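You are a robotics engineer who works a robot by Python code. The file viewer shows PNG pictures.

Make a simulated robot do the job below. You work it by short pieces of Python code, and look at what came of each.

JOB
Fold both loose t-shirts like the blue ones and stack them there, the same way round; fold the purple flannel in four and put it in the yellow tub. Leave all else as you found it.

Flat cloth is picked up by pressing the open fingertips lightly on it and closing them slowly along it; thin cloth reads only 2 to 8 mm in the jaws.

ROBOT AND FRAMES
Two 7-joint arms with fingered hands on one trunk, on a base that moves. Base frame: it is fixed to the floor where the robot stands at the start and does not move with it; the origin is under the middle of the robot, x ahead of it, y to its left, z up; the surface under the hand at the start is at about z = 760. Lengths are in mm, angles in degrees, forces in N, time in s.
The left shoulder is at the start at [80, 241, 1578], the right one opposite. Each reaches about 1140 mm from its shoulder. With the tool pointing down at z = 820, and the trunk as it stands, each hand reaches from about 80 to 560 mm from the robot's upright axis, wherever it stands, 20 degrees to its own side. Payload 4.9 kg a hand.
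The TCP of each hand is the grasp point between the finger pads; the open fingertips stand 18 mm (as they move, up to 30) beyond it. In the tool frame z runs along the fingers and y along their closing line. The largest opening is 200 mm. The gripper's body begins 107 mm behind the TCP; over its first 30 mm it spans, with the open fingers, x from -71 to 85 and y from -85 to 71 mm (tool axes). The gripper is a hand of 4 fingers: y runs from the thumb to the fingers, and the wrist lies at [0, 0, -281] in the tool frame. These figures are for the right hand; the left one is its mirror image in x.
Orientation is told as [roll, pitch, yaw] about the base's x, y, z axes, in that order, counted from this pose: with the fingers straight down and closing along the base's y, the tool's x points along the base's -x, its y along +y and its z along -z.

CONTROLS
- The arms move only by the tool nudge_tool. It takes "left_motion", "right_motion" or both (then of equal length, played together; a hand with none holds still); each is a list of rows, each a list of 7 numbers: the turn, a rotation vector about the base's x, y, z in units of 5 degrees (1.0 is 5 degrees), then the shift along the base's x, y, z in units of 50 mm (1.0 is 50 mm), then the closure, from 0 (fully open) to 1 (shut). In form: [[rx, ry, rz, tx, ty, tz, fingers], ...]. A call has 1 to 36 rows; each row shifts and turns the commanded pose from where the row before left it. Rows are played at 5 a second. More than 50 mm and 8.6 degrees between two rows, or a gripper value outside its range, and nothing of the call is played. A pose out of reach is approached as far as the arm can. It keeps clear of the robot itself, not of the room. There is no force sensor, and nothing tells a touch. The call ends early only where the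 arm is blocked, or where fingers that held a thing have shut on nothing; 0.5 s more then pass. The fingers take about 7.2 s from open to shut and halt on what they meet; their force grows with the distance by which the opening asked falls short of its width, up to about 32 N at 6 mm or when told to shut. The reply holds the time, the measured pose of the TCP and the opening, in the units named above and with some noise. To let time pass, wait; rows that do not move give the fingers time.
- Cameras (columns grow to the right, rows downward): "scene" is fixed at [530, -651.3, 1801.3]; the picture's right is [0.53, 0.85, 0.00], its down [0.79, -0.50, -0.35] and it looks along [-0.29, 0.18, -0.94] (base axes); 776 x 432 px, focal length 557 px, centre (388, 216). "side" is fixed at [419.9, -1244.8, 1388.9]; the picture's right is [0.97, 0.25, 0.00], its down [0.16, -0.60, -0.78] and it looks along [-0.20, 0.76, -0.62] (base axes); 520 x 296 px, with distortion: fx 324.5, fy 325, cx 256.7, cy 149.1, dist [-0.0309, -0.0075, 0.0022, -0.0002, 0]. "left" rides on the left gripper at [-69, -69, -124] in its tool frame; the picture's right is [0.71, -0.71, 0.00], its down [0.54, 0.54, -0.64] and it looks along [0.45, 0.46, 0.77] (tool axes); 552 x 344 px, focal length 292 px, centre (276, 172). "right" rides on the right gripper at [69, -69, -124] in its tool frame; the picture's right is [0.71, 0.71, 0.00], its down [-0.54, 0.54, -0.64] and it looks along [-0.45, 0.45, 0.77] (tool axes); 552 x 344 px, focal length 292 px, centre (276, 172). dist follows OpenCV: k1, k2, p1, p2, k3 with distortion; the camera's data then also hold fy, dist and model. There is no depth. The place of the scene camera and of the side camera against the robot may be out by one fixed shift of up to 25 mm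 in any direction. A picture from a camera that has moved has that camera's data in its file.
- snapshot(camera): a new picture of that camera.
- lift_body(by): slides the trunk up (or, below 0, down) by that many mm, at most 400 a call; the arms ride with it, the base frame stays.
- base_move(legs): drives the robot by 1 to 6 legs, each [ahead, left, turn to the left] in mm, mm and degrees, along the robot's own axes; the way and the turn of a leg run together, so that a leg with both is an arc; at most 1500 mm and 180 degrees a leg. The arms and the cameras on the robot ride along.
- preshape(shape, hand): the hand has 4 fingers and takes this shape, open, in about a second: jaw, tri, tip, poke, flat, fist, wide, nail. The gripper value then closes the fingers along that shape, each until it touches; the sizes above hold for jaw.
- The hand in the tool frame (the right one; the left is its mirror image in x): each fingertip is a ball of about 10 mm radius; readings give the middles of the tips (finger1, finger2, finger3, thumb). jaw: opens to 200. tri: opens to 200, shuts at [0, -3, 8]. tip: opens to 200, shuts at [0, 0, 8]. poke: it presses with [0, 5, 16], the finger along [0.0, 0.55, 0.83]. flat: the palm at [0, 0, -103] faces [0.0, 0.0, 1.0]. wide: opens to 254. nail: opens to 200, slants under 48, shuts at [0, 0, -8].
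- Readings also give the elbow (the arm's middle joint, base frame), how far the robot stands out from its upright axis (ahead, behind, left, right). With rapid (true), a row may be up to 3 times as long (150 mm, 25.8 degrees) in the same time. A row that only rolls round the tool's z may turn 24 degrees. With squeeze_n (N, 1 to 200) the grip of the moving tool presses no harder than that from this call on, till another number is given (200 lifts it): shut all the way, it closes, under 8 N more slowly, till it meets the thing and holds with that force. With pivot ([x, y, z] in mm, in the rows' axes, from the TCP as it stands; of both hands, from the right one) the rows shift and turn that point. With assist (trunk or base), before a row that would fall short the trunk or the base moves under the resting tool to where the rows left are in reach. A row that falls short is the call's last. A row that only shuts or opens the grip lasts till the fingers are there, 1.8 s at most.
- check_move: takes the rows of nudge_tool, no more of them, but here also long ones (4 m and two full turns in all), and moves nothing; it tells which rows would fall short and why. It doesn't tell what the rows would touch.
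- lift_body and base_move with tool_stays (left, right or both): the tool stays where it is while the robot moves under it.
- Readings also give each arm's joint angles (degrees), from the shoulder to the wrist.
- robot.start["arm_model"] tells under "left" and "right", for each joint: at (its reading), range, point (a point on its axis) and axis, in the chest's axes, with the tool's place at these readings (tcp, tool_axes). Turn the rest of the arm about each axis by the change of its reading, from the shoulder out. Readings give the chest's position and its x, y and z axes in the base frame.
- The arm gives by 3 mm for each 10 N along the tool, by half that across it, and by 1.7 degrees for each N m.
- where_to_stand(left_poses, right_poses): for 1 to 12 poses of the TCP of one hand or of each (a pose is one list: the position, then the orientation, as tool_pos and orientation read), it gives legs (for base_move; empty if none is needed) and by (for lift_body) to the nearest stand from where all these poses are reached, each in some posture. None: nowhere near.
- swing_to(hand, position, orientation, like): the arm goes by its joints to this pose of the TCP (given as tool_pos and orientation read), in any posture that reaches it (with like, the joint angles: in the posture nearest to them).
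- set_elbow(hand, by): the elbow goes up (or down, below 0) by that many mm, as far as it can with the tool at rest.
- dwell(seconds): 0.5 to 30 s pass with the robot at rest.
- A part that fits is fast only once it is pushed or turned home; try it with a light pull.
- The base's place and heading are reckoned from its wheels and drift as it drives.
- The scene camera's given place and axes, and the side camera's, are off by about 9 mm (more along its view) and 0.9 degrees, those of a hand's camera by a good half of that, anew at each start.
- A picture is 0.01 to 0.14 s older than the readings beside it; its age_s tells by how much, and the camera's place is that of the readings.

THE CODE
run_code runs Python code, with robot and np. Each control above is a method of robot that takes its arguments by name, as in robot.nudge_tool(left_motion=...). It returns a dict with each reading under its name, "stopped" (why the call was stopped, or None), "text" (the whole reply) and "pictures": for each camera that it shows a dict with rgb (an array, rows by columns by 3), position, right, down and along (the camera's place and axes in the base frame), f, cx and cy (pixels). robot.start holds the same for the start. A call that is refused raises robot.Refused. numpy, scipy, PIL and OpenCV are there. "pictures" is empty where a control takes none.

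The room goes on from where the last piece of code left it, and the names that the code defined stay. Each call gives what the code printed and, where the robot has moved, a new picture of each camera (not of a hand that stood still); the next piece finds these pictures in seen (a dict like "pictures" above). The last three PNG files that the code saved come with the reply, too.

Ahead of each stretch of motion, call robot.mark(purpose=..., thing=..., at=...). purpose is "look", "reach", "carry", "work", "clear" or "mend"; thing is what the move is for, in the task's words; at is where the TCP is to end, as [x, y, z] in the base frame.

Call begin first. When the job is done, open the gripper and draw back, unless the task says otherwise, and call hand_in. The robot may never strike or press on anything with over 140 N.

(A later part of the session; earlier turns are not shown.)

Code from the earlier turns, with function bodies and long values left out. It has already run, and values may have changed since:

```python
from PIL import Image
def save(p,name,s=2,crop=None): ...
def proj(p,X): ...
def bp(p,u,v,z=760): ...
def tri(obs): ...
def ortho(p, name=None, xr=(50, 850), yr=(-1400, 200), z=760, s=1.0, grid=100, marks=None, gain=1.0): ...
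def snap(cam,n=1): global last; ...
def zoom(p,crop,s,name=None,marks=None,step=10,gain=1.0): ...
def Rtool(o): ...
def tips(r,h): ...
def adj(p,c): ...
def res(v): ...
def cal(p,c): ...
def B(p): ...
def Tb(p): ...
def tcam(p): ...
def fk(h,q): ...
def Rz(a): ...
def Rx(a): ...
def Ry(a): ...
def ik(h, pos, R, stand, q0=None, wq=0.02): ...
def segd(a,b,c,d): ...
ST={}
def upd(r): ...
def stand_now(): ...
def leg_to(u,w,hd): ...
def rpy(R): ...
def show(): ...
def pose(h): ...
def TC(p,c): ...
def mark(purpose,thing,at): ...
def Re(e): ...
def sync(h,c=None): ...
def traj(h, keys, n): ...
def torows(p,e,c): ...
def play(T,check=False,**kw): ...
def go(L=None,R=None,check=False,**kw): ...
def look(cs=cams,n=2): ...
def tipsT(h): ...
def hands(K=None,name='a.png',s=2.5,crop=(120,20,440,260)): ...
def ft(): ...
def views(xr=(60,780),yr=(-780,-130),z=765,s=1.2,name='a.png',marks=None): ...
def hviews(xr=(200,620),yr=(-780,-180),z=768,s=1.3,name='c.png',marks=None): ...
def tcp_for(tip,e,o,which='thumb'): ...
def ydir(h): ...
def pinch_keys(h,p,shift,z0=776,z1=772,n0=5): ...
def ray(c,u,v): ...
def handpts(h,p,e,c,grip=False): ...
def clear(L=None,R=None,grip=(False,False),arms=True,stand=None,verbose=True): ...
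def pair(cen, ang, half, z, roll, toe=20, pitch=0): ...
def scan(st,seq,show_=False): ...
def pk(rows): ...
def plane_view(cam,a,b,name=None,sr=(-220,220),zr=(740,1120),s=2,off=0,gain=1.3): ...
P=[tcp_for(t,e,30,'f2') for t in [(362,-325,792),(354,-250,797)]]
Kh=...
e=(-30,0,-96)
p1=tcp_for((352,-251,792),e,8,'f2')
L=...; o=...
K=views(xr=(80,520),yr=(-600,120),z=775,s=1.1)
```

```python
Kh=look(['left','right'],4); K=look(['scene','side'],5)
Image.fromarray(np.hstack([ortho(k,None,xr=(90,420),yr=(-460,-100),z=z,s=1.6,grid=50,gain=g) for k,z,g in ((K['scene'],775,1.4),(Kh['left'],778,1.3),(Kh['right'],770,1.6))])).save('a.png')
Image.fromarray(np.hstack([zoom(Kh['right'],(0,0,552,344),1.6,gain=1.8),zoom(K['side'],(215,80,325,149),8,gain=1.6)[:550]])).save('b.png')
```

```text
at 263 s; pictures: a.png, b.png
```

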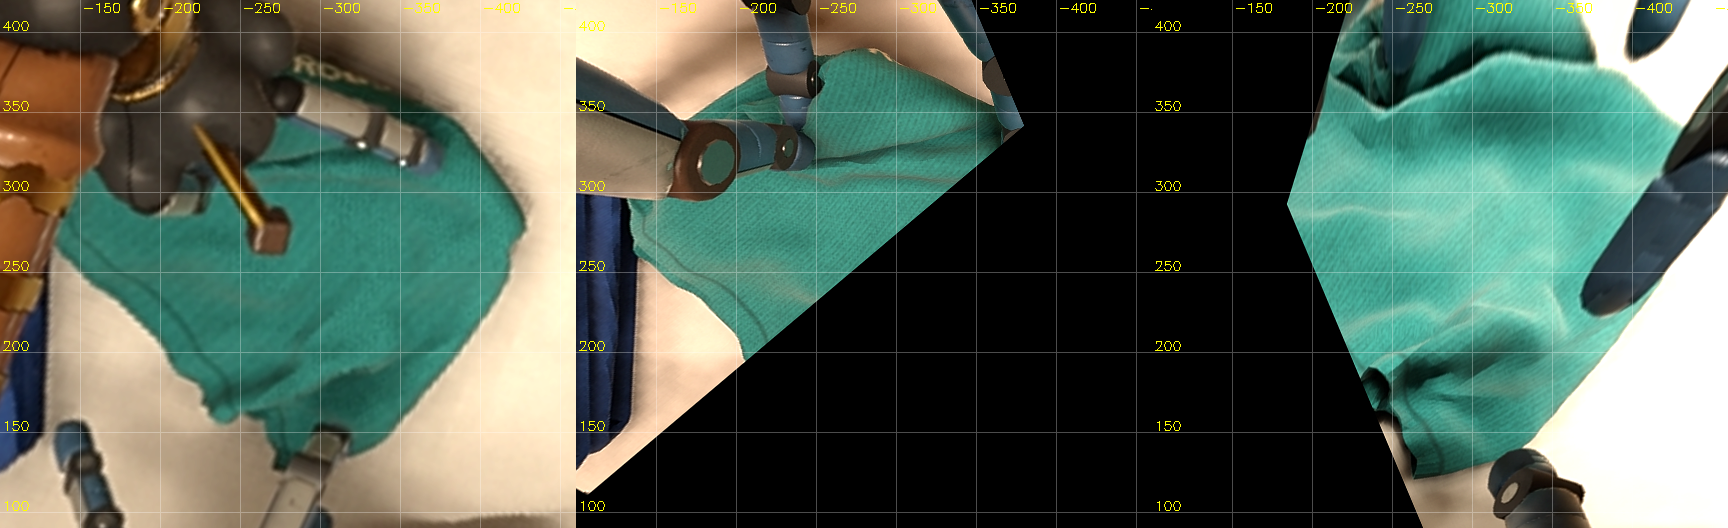

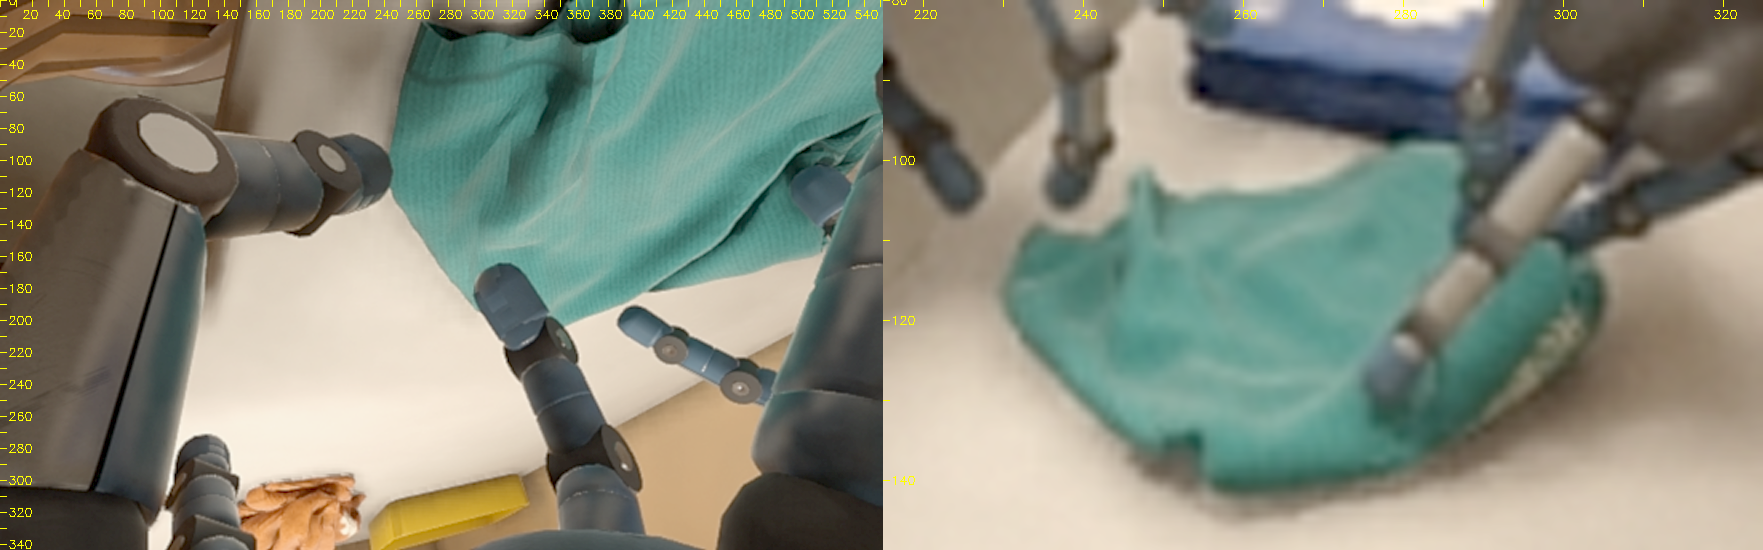

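```python
e=(-32,0,-92)
P=[tcp_for(t,e,36,'f2') for t in [(346,-270,790),(345,-330,788),(372,-440,785)]]
L=[(4,P[0],e,0.84),(8,P[1],e,0.82),(17,P[2],(-30,0,-100),0.82)]
o=clear(L,None)
if o[:,1].min()>15:
    mark('mend','green t-shirt',P[-1]); go(L,None); print(tipsT('left').round())
    K=views(xr=(80,520),yr=(-600,120),z=775,s=1.1)
```

```text
gap [ 93  94  96  97  97  94  90  86  84  82  82  85  90  97 105 111 115 117]
zmin 774.0 793.0
ikerr 0.0 0.0 L j6 -99.0 -92.0 j7 8.0 17.0 R j6 -70.0 -70.0 j7 88.0 88.0
left max step mm/deg 17.5 1.5 rows 17
left err [-0.8  0.9  0.2]
left T [ 351.7 -438.4  806.8] rpy [-30.    0.  -99.9] w 35.6 q [-55.  19.  56.  51. -11. -92.  12.] elb [ 174. -317. 1274.]
right T [ 134.4 -309.8  825.1] rpy [  21.5   -0.5 -107.7] w 46.4 q [-22. -16. -50.  82. -36. -70.  86.] elb [-142. -617. 1252.]
t 266.8 stand [ -54.3 -382.2  -14.9 1689. ] stopped None
[[ 334. -584.  820.]
 [ 371. -442.  786.]
 [ 382. -297.  816.]
 [ 324. -433.  814.]]
at 267 s; pictures: scene, left, side, a.png
```

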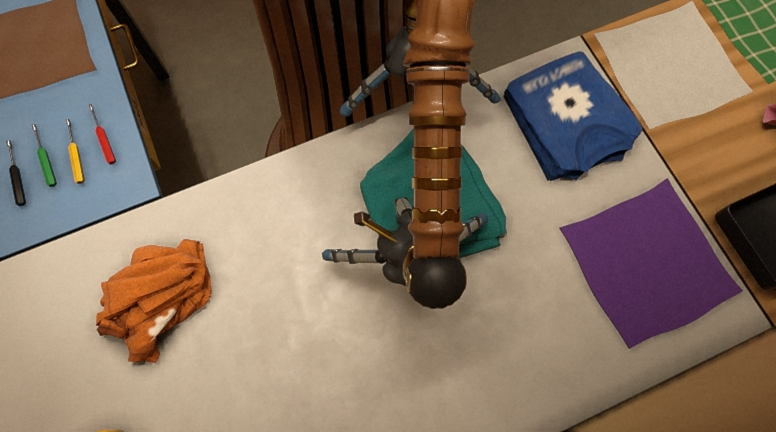

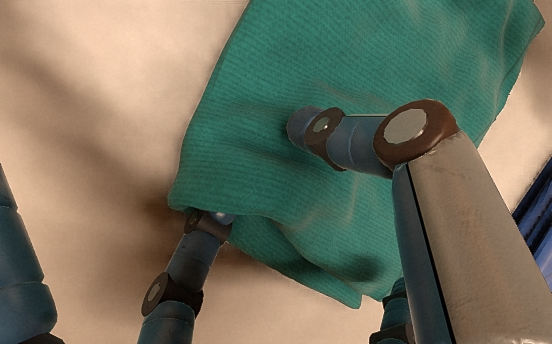

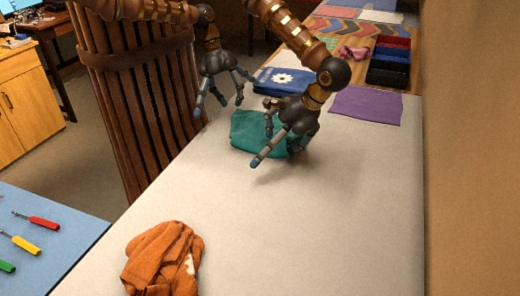

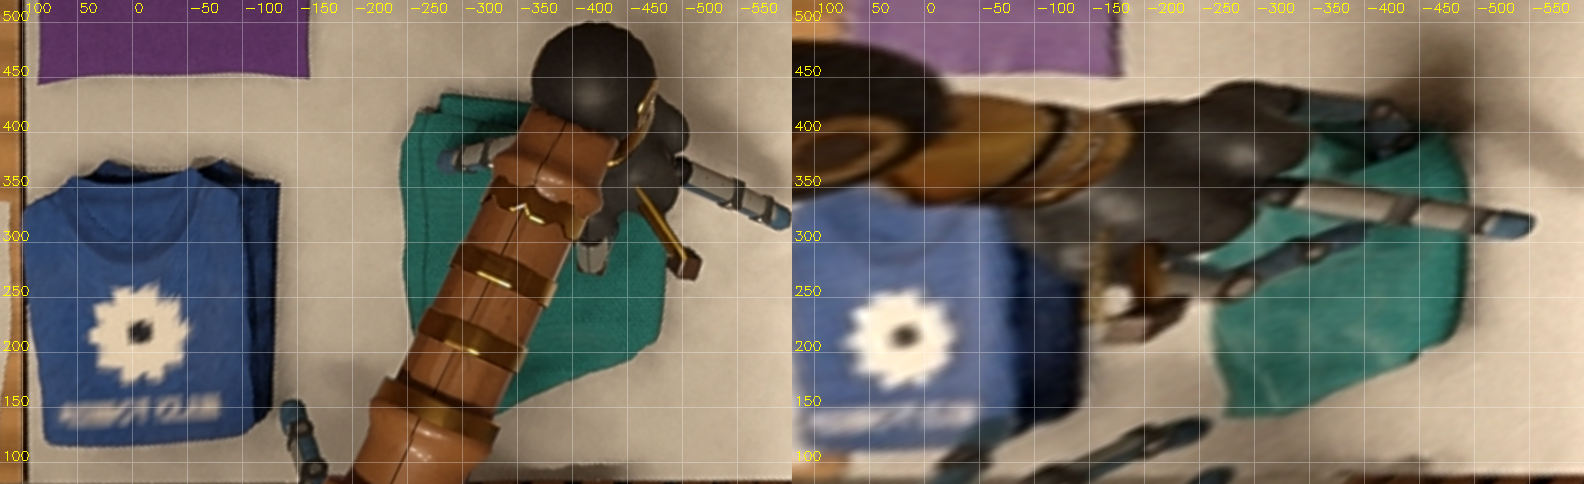

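```python
e=(-24,0,-110)
p1=tcp_for((371,-443,781),e,8,'f2'); print(p1)
L=[(8,p1,e,1.0),(11,None,None,1.0)]
R=[(11,(200,-285,822),(8,0,-112),0.8)]
o=clear(L,R)
if o[:,1].min()>10:
    mark('mend','green t-shirt side flap',R[-1][1]); go(L,R,squeeze_n=9); ft()
    Kh=look(['right','left'],4)
    Image.fromarray(np.hstack([ortho(Kh['right'],None,xr=(100,460),yr=(-500,-200),z=768,s=2.2,grid=25,gain=1.3,marks=list(tipsT('right'))),zoom(Kh['right'],(60,0,520,344),2.303,gain=1.6)[:792]])).save('b.png')
```

```text
[ 362.  -439.7  794. ]
gap [116 113 106  95  82  69  57  48  40  32  27  25]
zmin 770.0 793.0
ikerr 0.0 0.0 L j6 -92.0 -88.0 j7 7.0 12.0 R j6 -75.0 -70.0 j7 83.0 88.0
left max step mm/deg 2.9 2.1 rows 11
right max step mm/deg 9.5 2.0 rows 11
left err [-0.   0.5  0.9]
right err [-0.2  0.1 -0.2]
left T [ 362.  -439.3  794.9] rpy [ -24.    -0.1 -109.8] w 0.0 q [-58.  17.  53.  53. -12. -88.   7.] elb [ 161. -307. 1269.]
right T [ 199.8 -284.9  821.8] rpy [   8.1   -0.3 -111.7] w 38.8 q [-17.  -4. -54.  78. -12. -75.  81.] elb [ -48. -603. 1241.]
t 269.4 stand [ -54.3 -382.2  -14.9 1689. ] stopped None
tips L [-131.8    0.6   -2.3   -0.2   10.4   11.9  133.1   -0.2   -2.    -0.6   -9.6   12.4] 
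tips R [ 145.1   -0.8  -13.4   -0.1   30.     8.7 -143.8   -0.3  -11.5    0.1  -29.3    7.9]
at 269 s; pictures: scene, right, left, side, b.png
```

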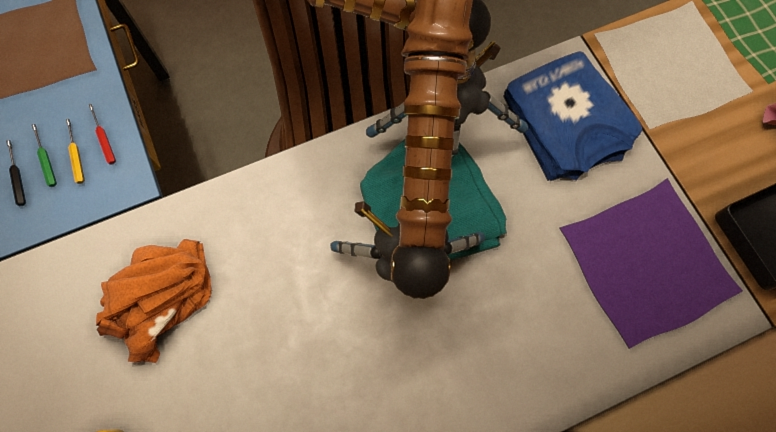

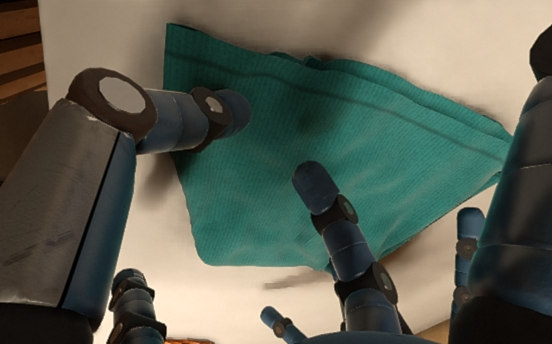

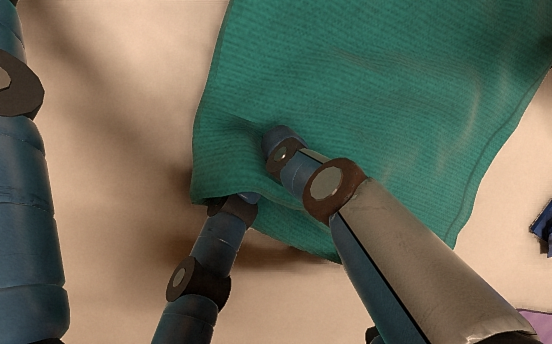

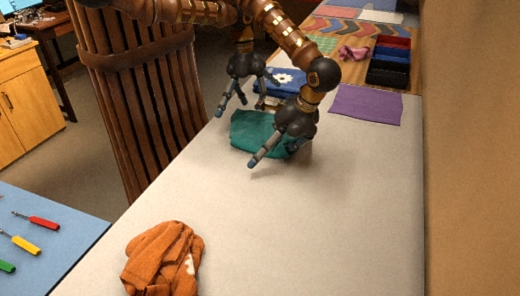

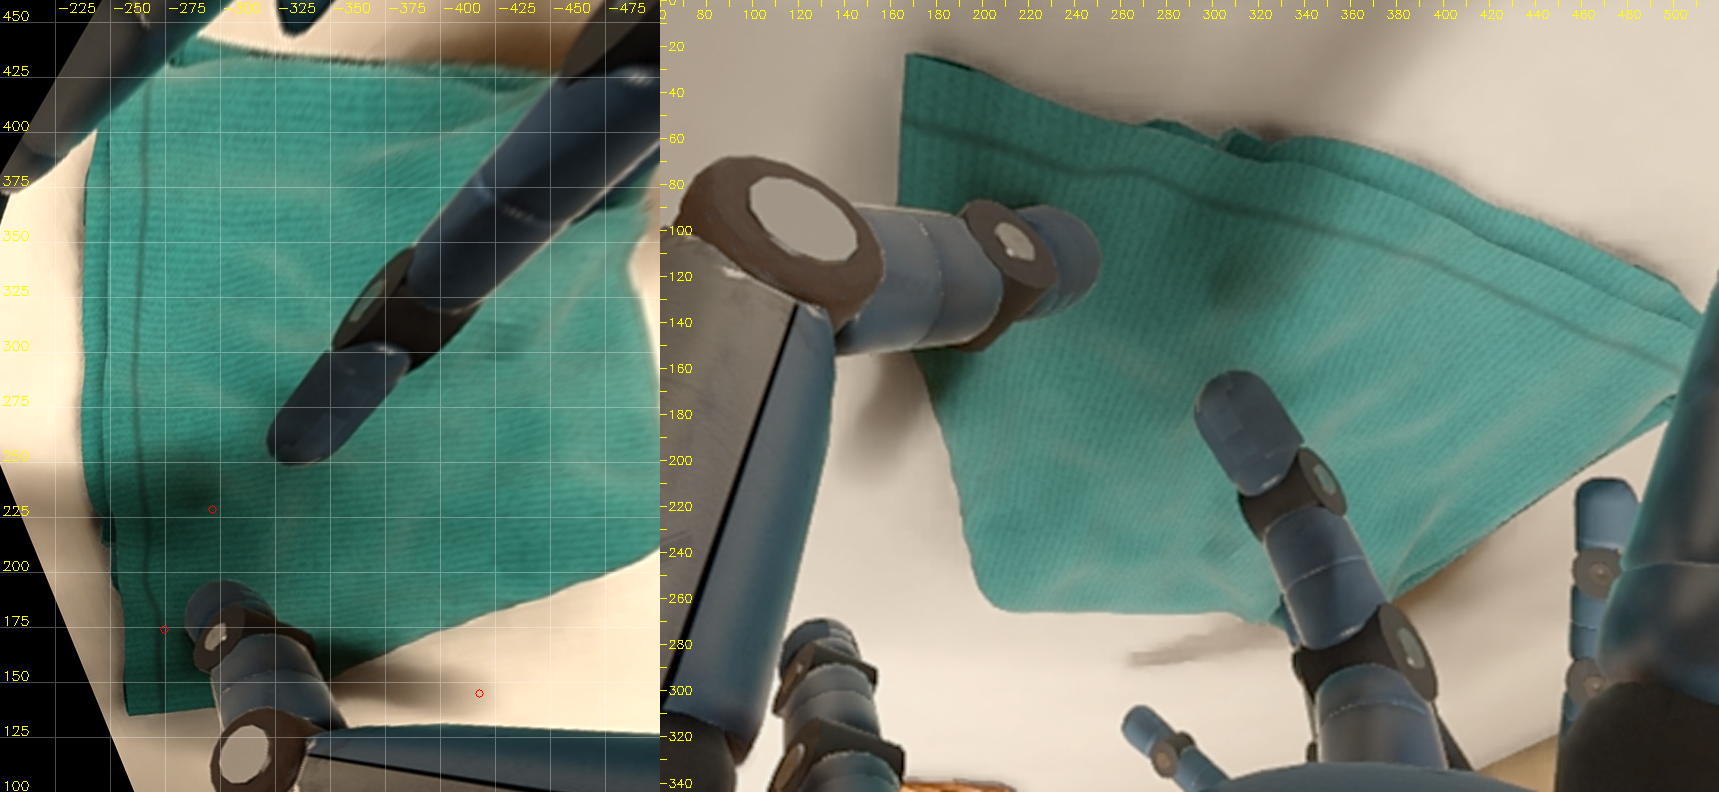

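```python
mark('mend','green t-shirt side flap',(216,-279,773))
R=pinch_keys('right',(204,-275),12,z0=776,z1=772)
R[0]=(R[0][0],R[0][1],(2,0,-112),0.81)
R+= [(25,(232,-288,822),(14,0,-114),1.0)]
o=clear(None,R,grip=(True,False))
if o[:,1].min()>0:
    go(None,R,squeeze_n=9); ft()
    Kh=look(['right'],4); zoom(Kh['right'],(40,0,500,260),3,'b.png',gain=2.2)
```

```text
gap [25 27 31 31 32 31 30 30 29 29 28 27 27 26 26 26 26 26 26 26 26 28 27 26 25 25]
zmin 771.0 752.0
ikerr 0.0 0.0 L j6 -88.0 -88.0 j7 7.0 7.0 R j6 -75.0 -68.0 j7 83.0 90.0
right max step mm/deg 13.6 2.9 rows 25
right err [0.2 0.7 0.3]
left T [ 362.1 -439.4  795. ] rpy [ -24.    -0.1 -109.8] w 0.0 q [-58.  17.  53.  53. -12. -88.   7.] elb [ 161. -307. 1269.]
right T [ 232.2 -287.3  822.3] rpy [  13.9   -0.3 -113.7] w 18.8 q [-19.  -0. -56.  75. -15. -74.  88.] elb [ -23. -600. 1242.]
t 275.1 stand [ -54.3 -382.2  -14.9 1689. ] stopped None
tips L [-127.2   -0.1    2.2   -0.2   10.4   11.9  114.5    1.     6.6   -0.6   -9.6   12.4] 
tips R [ 114.8   -0.1    6.3   -0.4    9.8    2.5 -116.     0.8    5.8    0.3  -12.9    4.2]
at 275 s; pictures: scene, right, side, b.png
```

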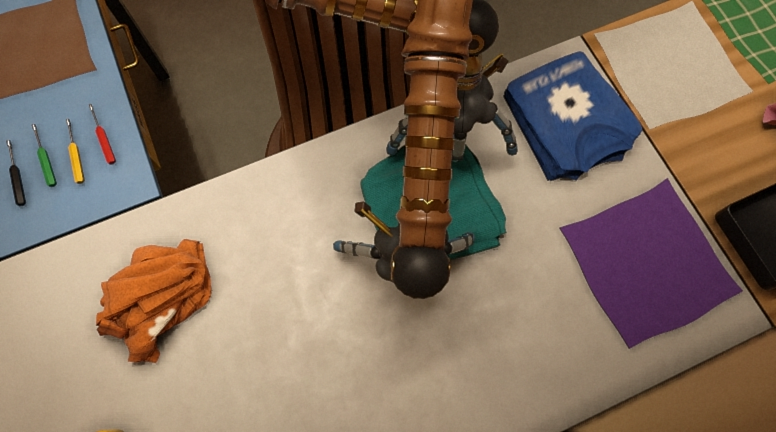

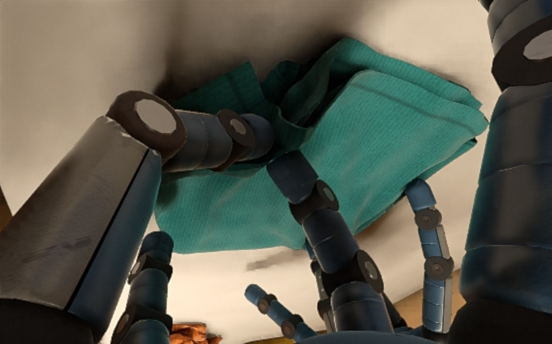

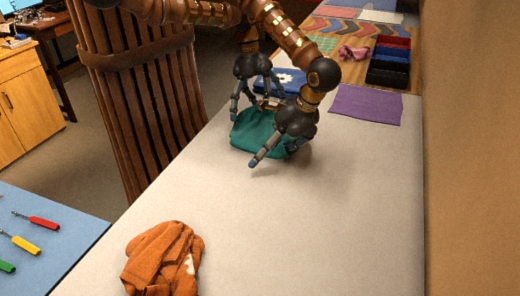

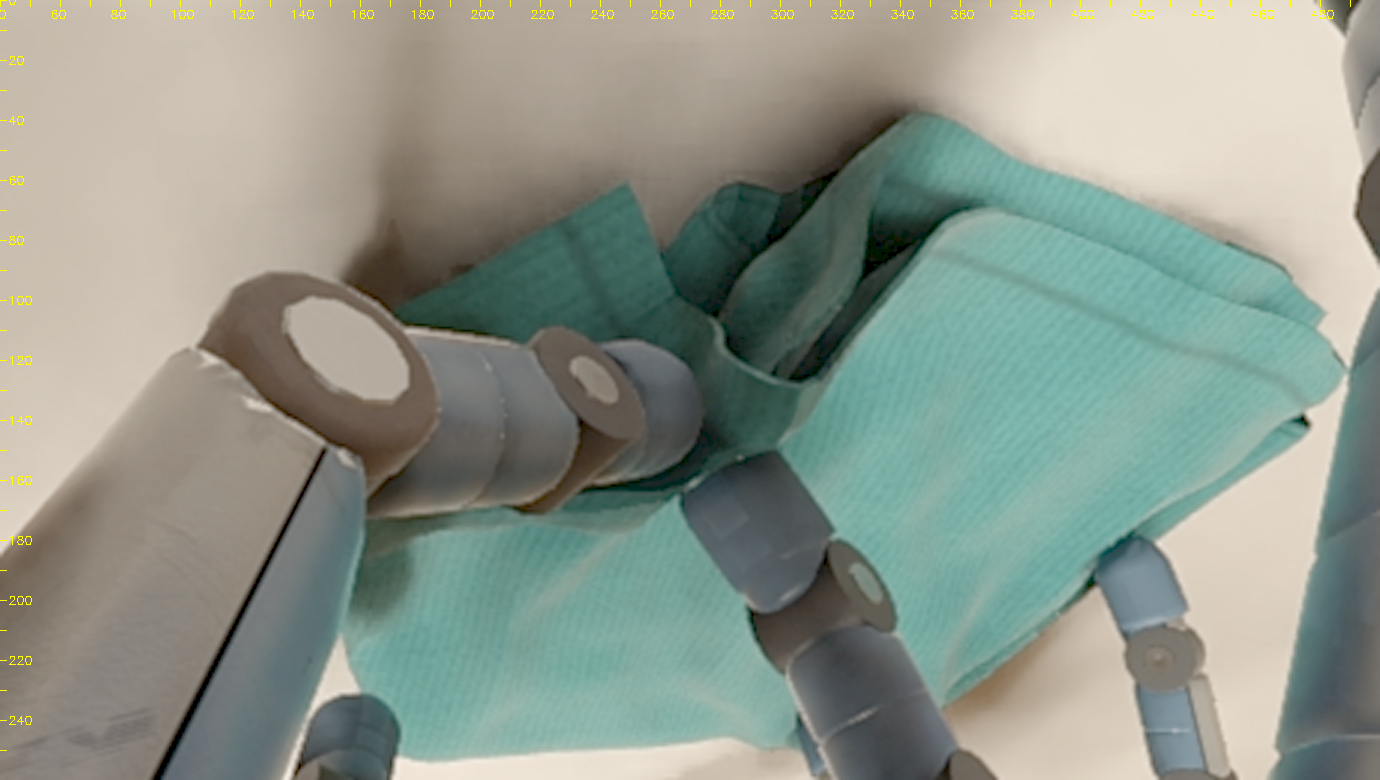

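```python
R=[(4,(262,-298,852),(22,0,-116),None),(10,(322,-312,856),(28,0,-118),None)]
o=clear(None,R,grip=(True,True)); r=go(None,R,check=True)
if 'every row is in reach' in r['text'] and o[:,1].min()>-2:
    mark('work','green t-shirt side flap',R[-1][1])
    go(None,R)
    Kh=look(['right'],4); c=Kh['right']
    zoom(c,(40,0,500,260),3,'b.png',gain=2.2,marks=proj(c,np.array([[250,-300,770],[300,-300,772],[322,-312,775]],float)))
    K=look(['side','scene'],3)
    Image.fromarray(np.hstack([zoom(K['side'],(200,50,360,180),5.5,gain=1.6),zoom(K['scene'],(340,100,540,280),3.975,gain=1.5)[:715]])).save('c.png')
```

```text
gap [25 24 21 17 15 13  9  4  0 -3 -4]
zmin 771.0 800.0
ikerr 0.0 0.0 L j6 -88.0 -88.0 j7 7.0 7.0 R j6 -78.0 -74.0 j7 90.0 98.0
right max step mm/deg 14.5 2.7 rows 10
every row is in reach
right fingertips at the last pose, as now bent (base frame): [[347.0, -266.0, 850.0], [285.0, -363.0, 858.0], [212.0, -454.0, 851.0], [269.0, -352.0, 846.0]]
at 275 s; pictures: scene, side
```

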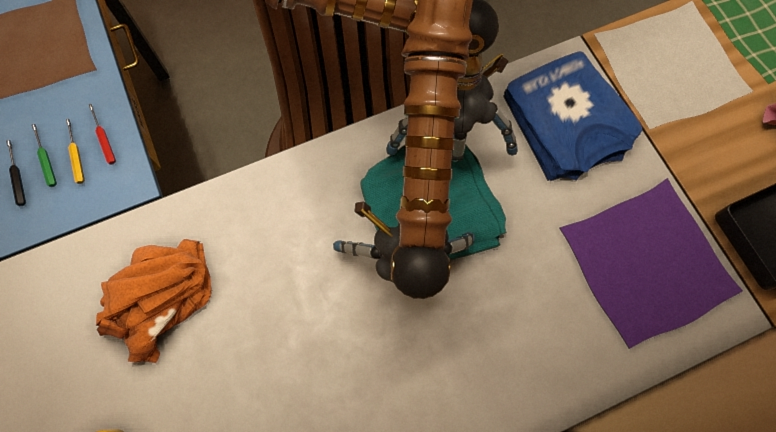

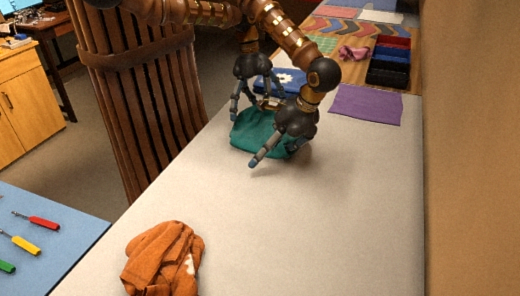

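```python
for R in ([(4,(262,-296,850),(28,0,-118),None),(10,(322,-305,852),(38,0,-122),None)],
          [(4,(262,-296,850),(28,0,-124),None),(10,(318,-300,852),(38,0,-135),None)],
          [(4,(262,-296,850),(28,0,-110),None),(10,(318,-305,852),(38,0,-108),None)]):
    o=clear(None,R,grip=(True,True)); o=clear(None,R,grip=(True,True),arms=False)
```

```text
gap [25 26 28 28 28 27 24 21 16 11  9]
zmin 771.0 800.0
ikerr 0.0 0.0 L j6 -88.0 -88.0 j7 7.0 7.0 R j6 -83.0 -74.0 j7 90.0 115.0
gap [118 118 119 114 106  97  85  74  63  56  53]
zmin 771.0 800.0
gap [ 25  25  25  23  20  17   7  -4 -12 -17 -19]
zmin 771.0 800.0
ikerr 0.0 0.0 L j6 -88.0 -88.0 j7 7.0 7.0 R j6 -89.0 -74.0 j7 90.0 129.0
gap [118 118 118 118 114 110 100  89  80  73  71]
zmin 771.0 800.0
gap [25 27 30 35 38 41 42 42 40 32 29]
zmin 771.0 800.0
ikerr 0.0 0.0 L j6 -88.0 -88.0 j7 7.0 7.0 R j6 -75.0 -72.0 j7 90.0 97.0
gap [118 119 117 102  90  78  65  52  40  32  29]
zmin 771.0 800.0
at 275 s; pictures: none, as the robot has not moved
```

```python
R=[(4,(262,-296,850),(27,0,-112),None),(10,(318,-305,852),(36,0,-110),None)]
r=go(None,R,check=True)
if 'every row is in reach' in r['text']:
    mark('work','green t-shirt side flap',R[-1][1])
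    go(None,R)
    Kh=look(['right'],4); c=Kh['right']
    zoom(c,(40,0,500,260),3,'b.png',gain=2.2,marks=proj(c,np.array([[250,-300,770],[300,-300,772],[322,-312,775]],float)))
    K=look(['side','scene'],3)
    Image.fromarray(np.hstack([zoom(K['side'],(200,50,360,180),5.5,gain=1.6),zoom(K['scene'],(340,100,540,280),3.975,gain=1.5)[:715]])).save('c.png')
```

```text
right max step mm/deg 14.0 4.4 rows 10
every row is in reach
right fingertips at the last pose, as now bent (base frame): [[331.0, -250.0, 847.0], [282.0, -354.0, 855.0], [224.0, -455.0, 848.0], [267.0, -346.0, 841.0]]
right max step mm/deg 14.0 4.4 rows 10
right err [-0.1  0.4  0.6]
left T [ 362.1 -439.3  794.9] rpy [ -24.    -0.1 -109.8] w 0.0 q [-58.  17.  53.  53. -12. -88.   7.] elb [ 161. -307. 1269.]
right T [ 317.9 -304.6  852.6] rpy [  35.7   -0.3 -110.2] w 18.8 q [-22.   3. -58.  71. -35. -73.  96.] elb [  -2. -596. 1244.]
t 277.8 stand [ -54.3 -382.2  -14.9 1689. ] stopped None
at 278 s; pictures: scene, right, side, b.png, c.png
```

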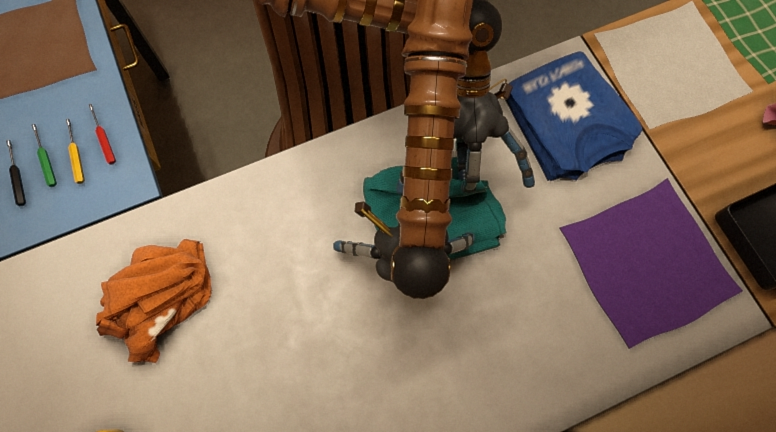

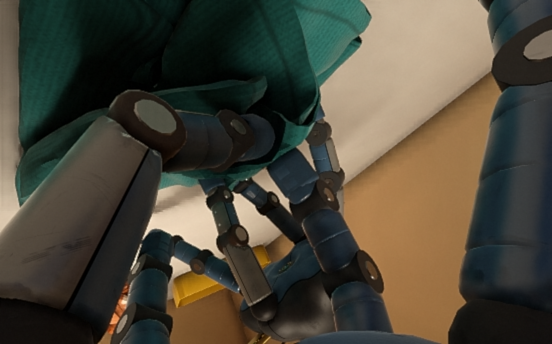

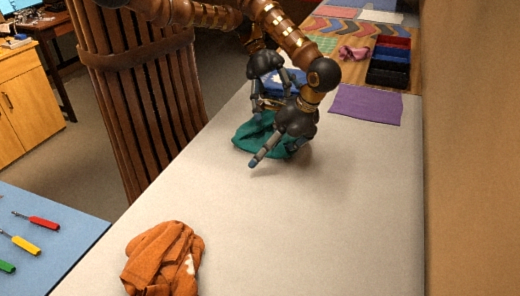

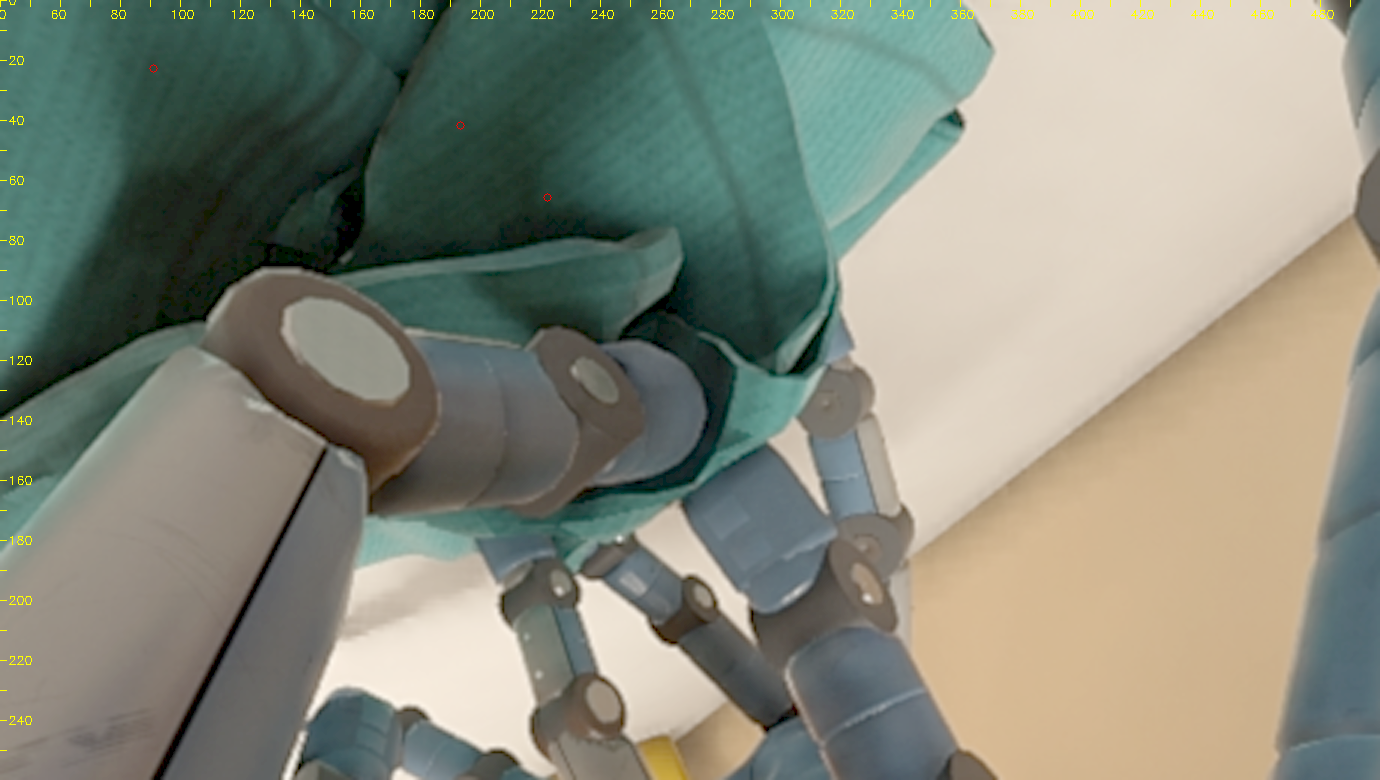

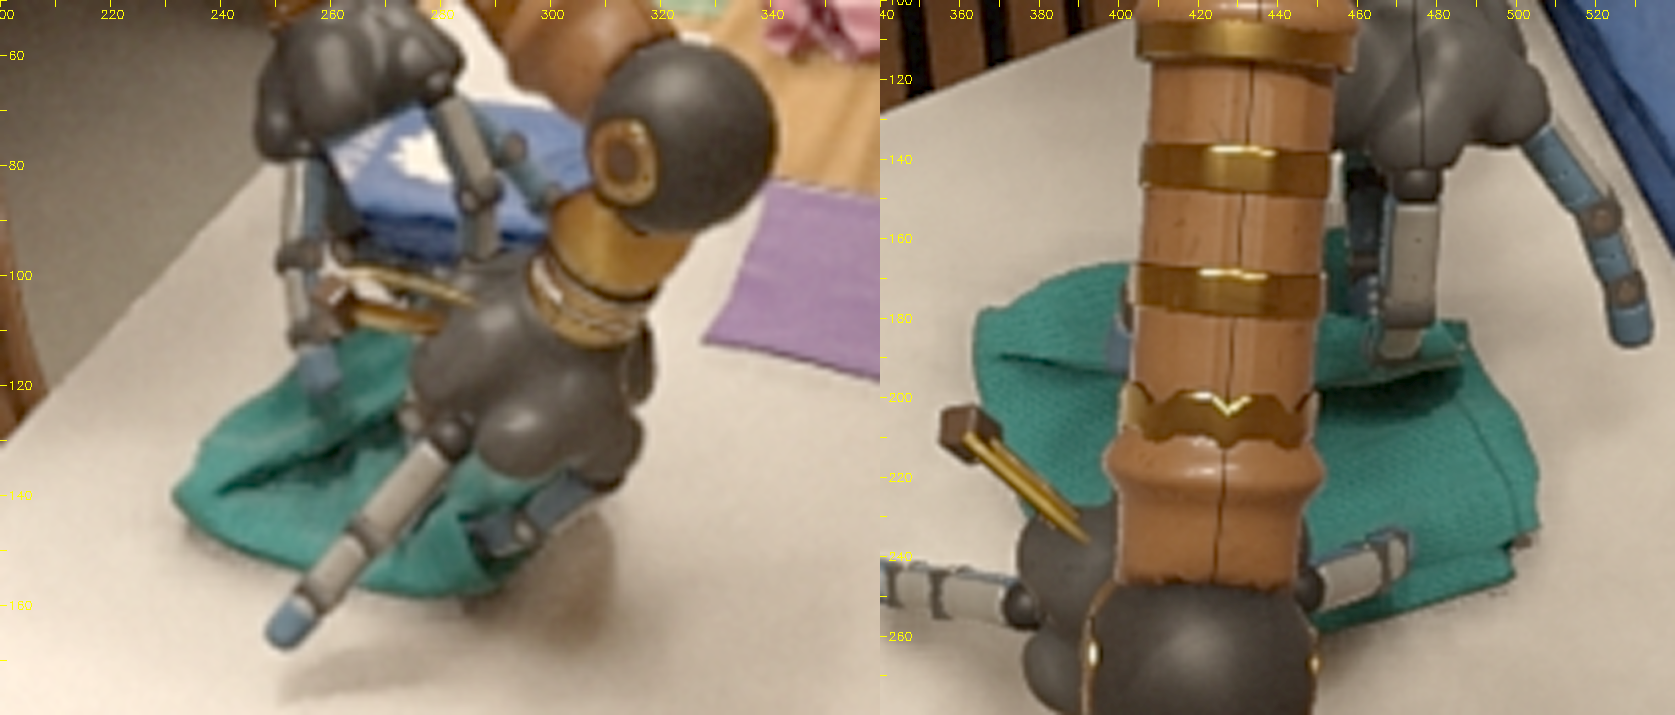

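```python
p=pose('right')[0]; d=ray(c,265,77); print(c['position'])
for t in range(70,220,15):
    X=c['position']+t*d; print(t,X.round(),round(np.linalg.norm(X-p)),proj(K['scene'],X).round(),proj(K['side'],X).round())
d=ray(c,150,92)
for t in range(90,220,25):
    X=c['position']+t*d; print('e',t,X.round(),round(np.linalg.norm(X-p)))
zoom(c,(0,0,400,220),4,'b.png',gain=2.6);
```

```text
[ 225.3 -198.   914. ]
70 [ 267. -235.  871.] 88 [490. 141.] [274.  86.]
85 [ 275. -243.  862.] 75 [488. 148.] [276.  90.]
100 [ 284. -251.  853.] 63 [485. 156.] [278.  93.]
115 [ 293. -259.  844.] 53 [483. 164.] [279.  97.]
130 [ 302. -267.  835.] 45 [481. 171.] [281. 101.]
145 [ 311. -274.  825.] 41 [478. 179.] [282. 105.]
160 [ 320. -282.  816.] 43 [476. 186.] [284. 109.]
175 [ 329. -290.  807.] 49 [473. 193.] [286. 113.]
190 [ 337. -298.  798.] 59 [471. 201.] [287. 117.]
205 [ 346. -306.  789.] 70 [469. 208.] [289. 121.]
e 90 [ 250. -260.  853.] 82
e 115 [ 257. -277.  836.] 69
e 140 [ 264. -294.  819.] 65
e 165 [ 270. -311.  802.] 69
e 190 [ 277. -328.  785.] 82
e 215 [ 284. -345.  768.] 99
at 278 s; pictures: b.png
```

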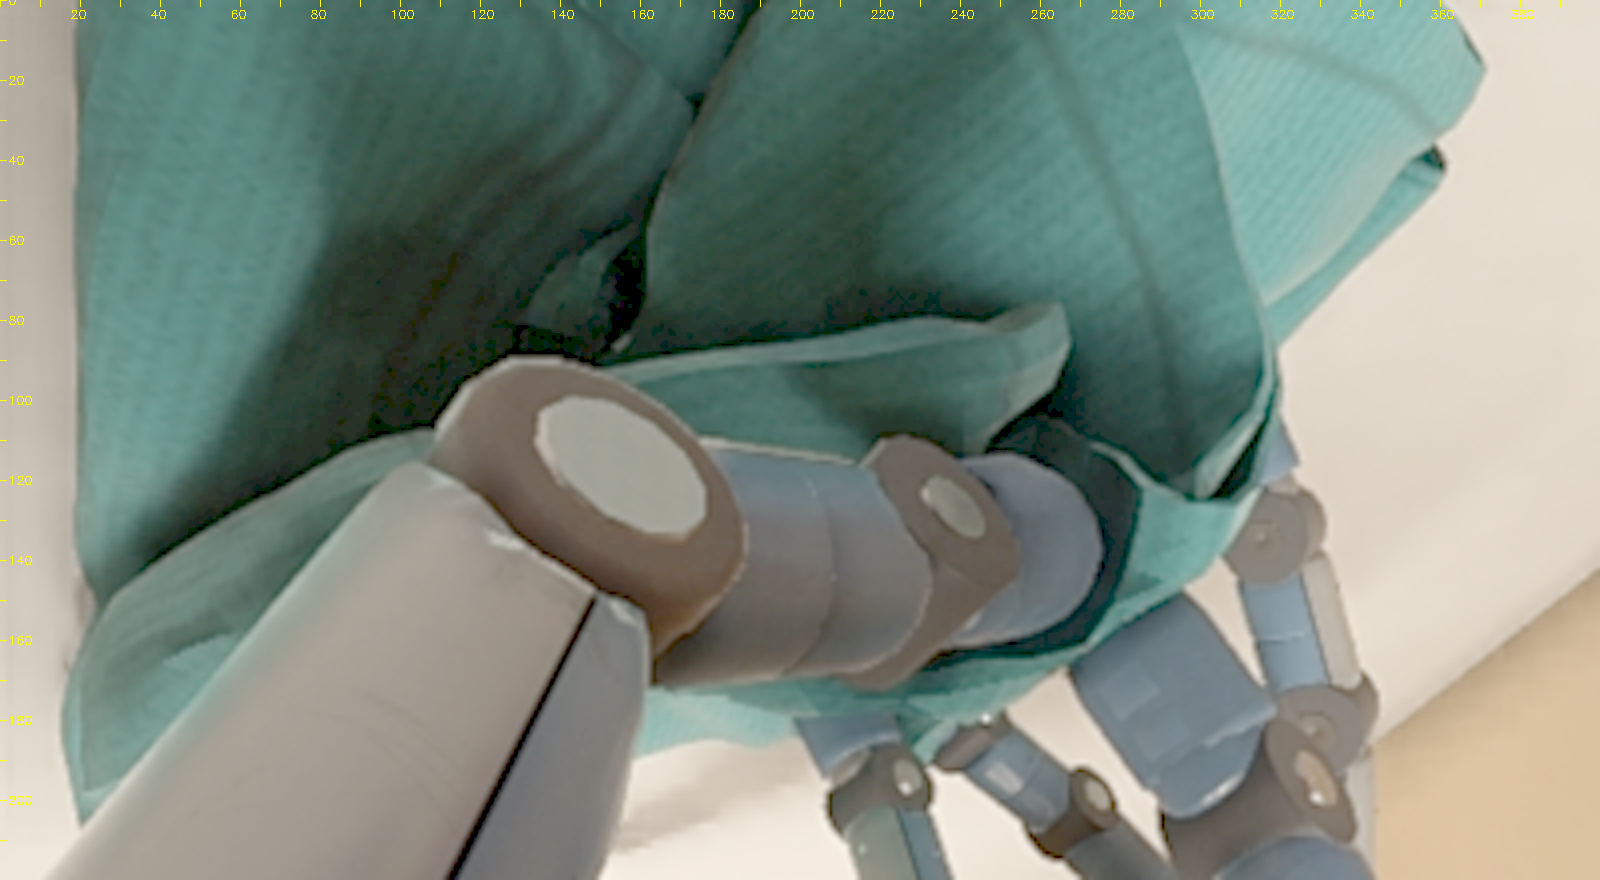

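```python
L=[(4,(368,-441,797),None,0.82),(8,(420,-452,815),(-28,0,-106),0.8),(18,(470,-270,870),(-26,0,-92),0.8)]
R=[(4,None,None,None),(10,(250,-305,850),(28,0,-108),None),(16,(225,-315,880),(18,0,-104),None),(23,(222,-385,950),(10,0,-98),None)]
o=clear(L,R,grip=(False,True)); r=go(L,R,check=True)
if 'every row is in reach' in r['text'] and o[:,1].min()>10:
    mark('work','green t-shirt hem half',R[-1][1])
    go(L,R)
    K=look(['side','scene'],3); Kh=look(['left','right'],3)
    Image.fromarray(np.hstack([zoom(K['side'],(200,40,360,170),5.5,gain=1.6),zoom(K['scene'],(340,100,540,280),3.975,gain=1.5)[:715]])).save('c.png')
```

```text
gap [ 31  31  30  29  30  43  66  95 117 121 114 100  84  68  50  35  23  13   3  -2  -3   1   5   7]
zmin 766.0 826.0
ikerr 0.0 0.0 L j6 -101.0 -87.0 j7 -2.0 7.0 R j6 -84.0 -72.0 j7 44.0 98.0
left max step mm/deg 28.5 1.9 rows 23
right max step mm/deg 19.5 1.9 rows 23
right hand would fall short: row 20, 21, 22, 23 (row 20: the arm would meet the other arm; short by 7.0 mm and 1.0 degrees; the last pose is in reach with the trunk moved by -450.0 mm; with assist the robot looks for a place from which the rows are in reach)
left fingertips at the last pose, as now bent (base frame): [[407.0, -460.0, 869.0], [434.0, -336.0, 855.0], [446.0, -221.0, 866.0], [416.0, -333.0, 864.0]]
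right fingertips at the last pose, as now bent (base frame): [[200.0, -306.0, 944.0], [177.0, -419.0, 949.0], [138.0, -529.0, 945.0], [157.0, -414.0, 944.0]]
at 278 s; pictures: scene, side
```

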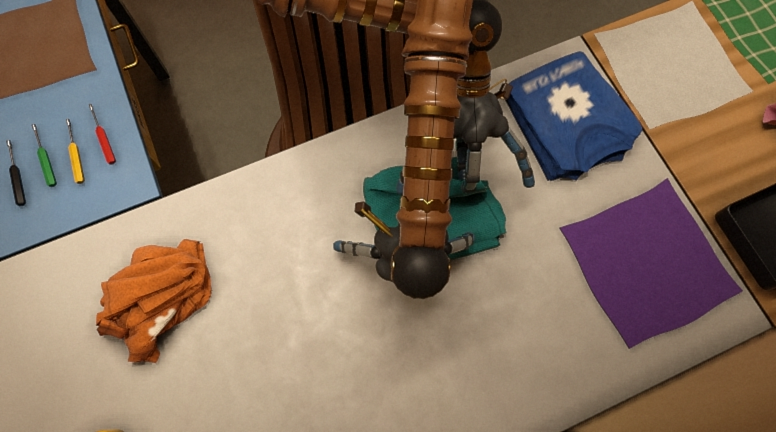

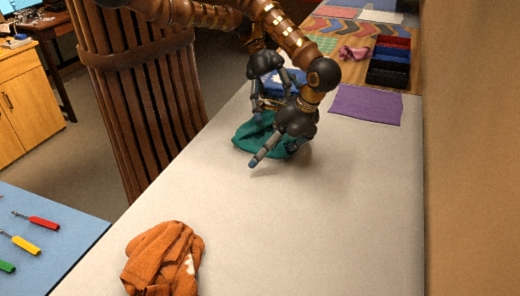

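```python
L=[(4,(368,-441,797),None,0.82),(8,(420,-452,815),(-28,0,-106),0.8),(19,(450,-205,875),(-14,0,-100),0.8)]
R=[(4,None,None,None),(11,(250,-305,850),(28,0,-108),None),(17,(225,-320,880),(20,0,-100),None),(24,(222,-395,950),(16,0,-90),None)]
o=clear(L,R,grip=(False,True)); r=go(L,R,check=True)
if 'every row is in reach' in r['text'] and o[:,1].min()>10:
    mark('work','green t-shirt hem half',R[-1][1])
    go(L,R)
    K=look(['side','scene'],3); Kh=look(['left','right'],3)
    Image.fromarray(np.hstack([zoom(K['side'],(200,40,360,170),5.5,gain=1.6),zoom(K['scene'],(340,100,540,280),3.975,gain=1.5)[:715]])).save('c.png')
```

```text
gap [ 31  31  30  29  30  43  66  94 113 111  98  77  57  41  28  27  37  48  60  72  84  98 111 121 125]
zmin 766.0 826.0
ikerr 0.0 0.0 L j6 -98.0 -87.0 j7 -1.0 7.0 R j6 -76.0 -71.0 j7 37.0 98.0
left max step mm/deg 34.4 2.0 rows 24
right max step mm/deg 20.0 2.1 rows 24
every row is in reach
left fingertips at the last pose, as now bent (base frame): [[379.0, -389.0, 874.0], [426.0, -270.0, 862.0], [452.0, -158.0, 870.0], [407.0, -264.0, 866.0]]
right fingertips at the last pose, as now bent (base frame): [[184.0, -313.0, 944.0], [177.0, -428.0, 950.0], [154.0, -542.0, 945.0], [156.0, -425.0, 943.0]]
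left max step mm/deg 34.4 2.0 rows 24
right max step mm/deg 20.0 2.1 rows 24
left err [-0.4  1.2  0.8]
right err [ 0.3 -0.1  0.4]
left T [ 449.6 -203.8  875.8] rpy [ -14.2    0.3 -100. ] w 40.8 q [-52.  -2.  58.  84.   2. -97.  -1.] elb [ 117. -160. 1242.]
right T [ 222.3 -395.1  950.4] rpy [ 16.1  -0.4 -90. ] w 19.2 q [-22. -24. -29. 111. -21. -76.  35.] elb [-195. -635. 1268.]
t 284.7 stand [ -54.3 -382.2  -14.9 1689.4] stopped None
at 285 s; pictures: scene, right, left, side, c.png
```

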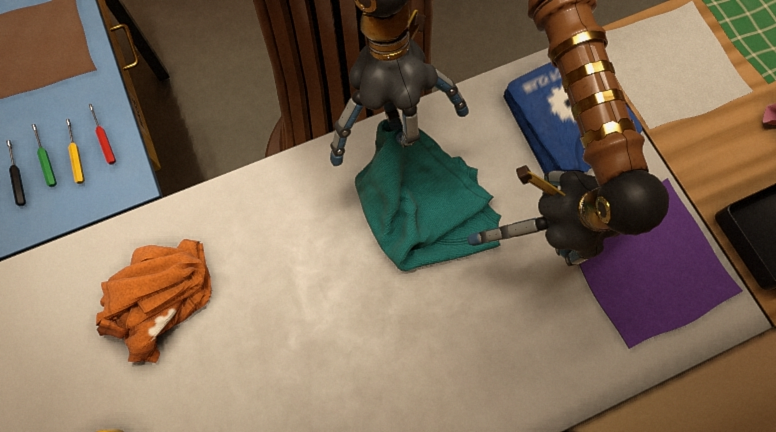

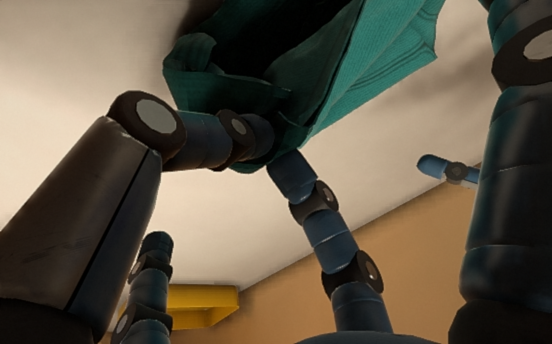

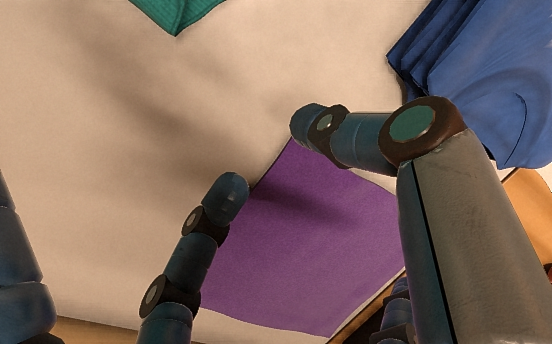

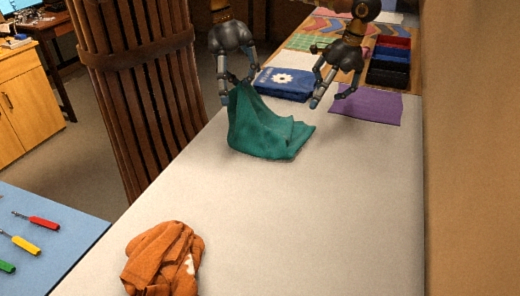

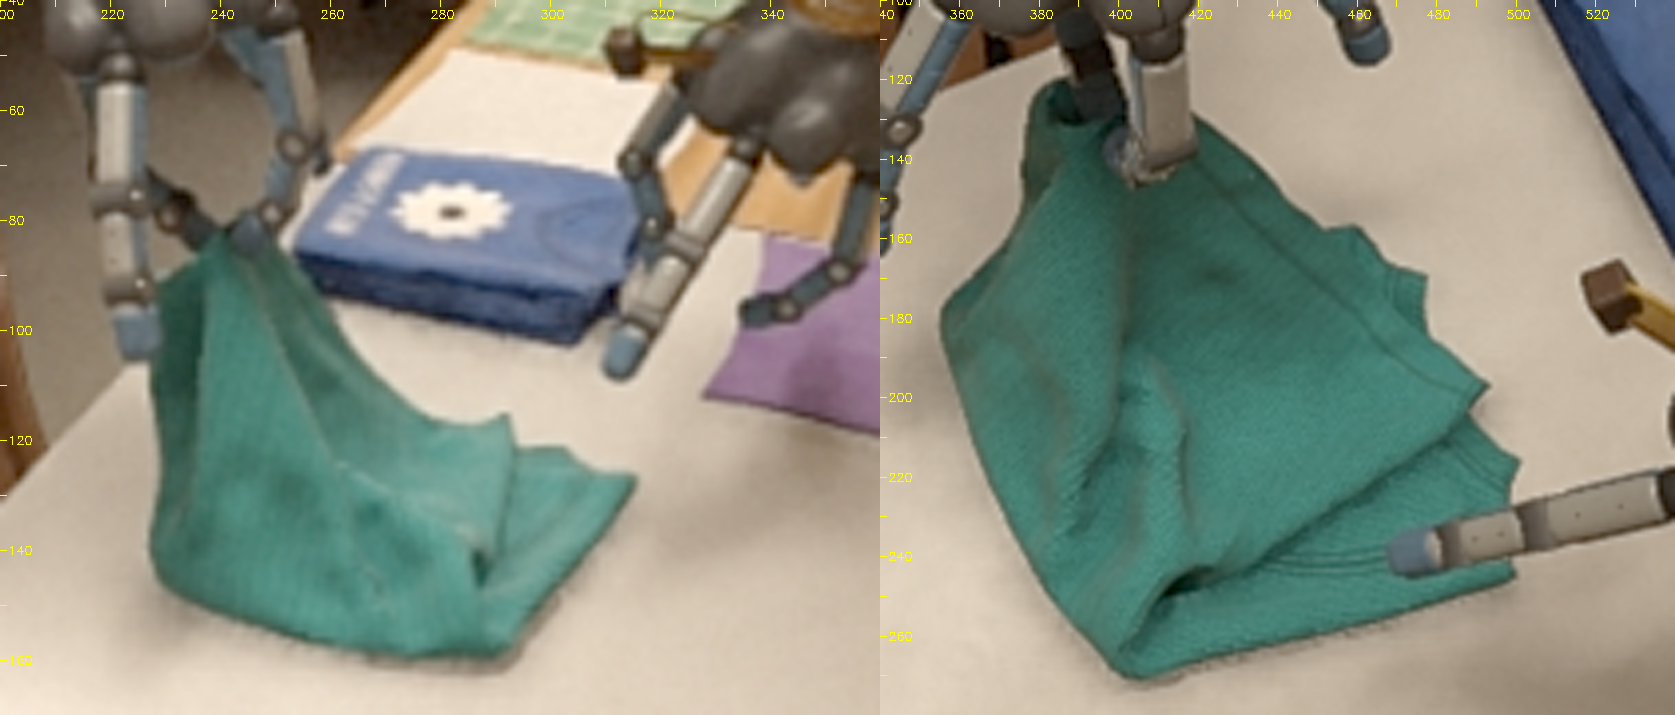

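```python
K=look(['side','scene'],8)
for nm,a,b in [('F',(292.5,115),(493.5,197)),('collar far',(303.5,121),(500.5,216)),('far shoulder',(315.5,127),(500,245)),('A',(288,158),(402,270)),('arch',(286.5,139),(413,242))]:
    r=tri([(K['side'],*a),(K['scene'],*b)]); print(nm,r[0].round(),np.round(r[1],1))
ortho(K['scene'],'a.png',xr=(150,470),yr=(-510,-190),z=775,s=2.4,grid=25,gain=1.5)
Kh=look(['right'],4); zoom(Kh['right'],(140,0,480,200),4,'b.png',gain=2.6);
```

```text
F [ 342. -249.  780.] [0.8 0.8]
collar far [ 381. -250.  765.] [1.1 1.1]
far shoulder [ 433. -280.  771.] [0.8 0.8]
A [ 400. -472.  773.] [3.8 3.8]
arch [ 375. -436.  813.] [2.8 2.8]
at 285 s; pictures: a.png, b.png
```

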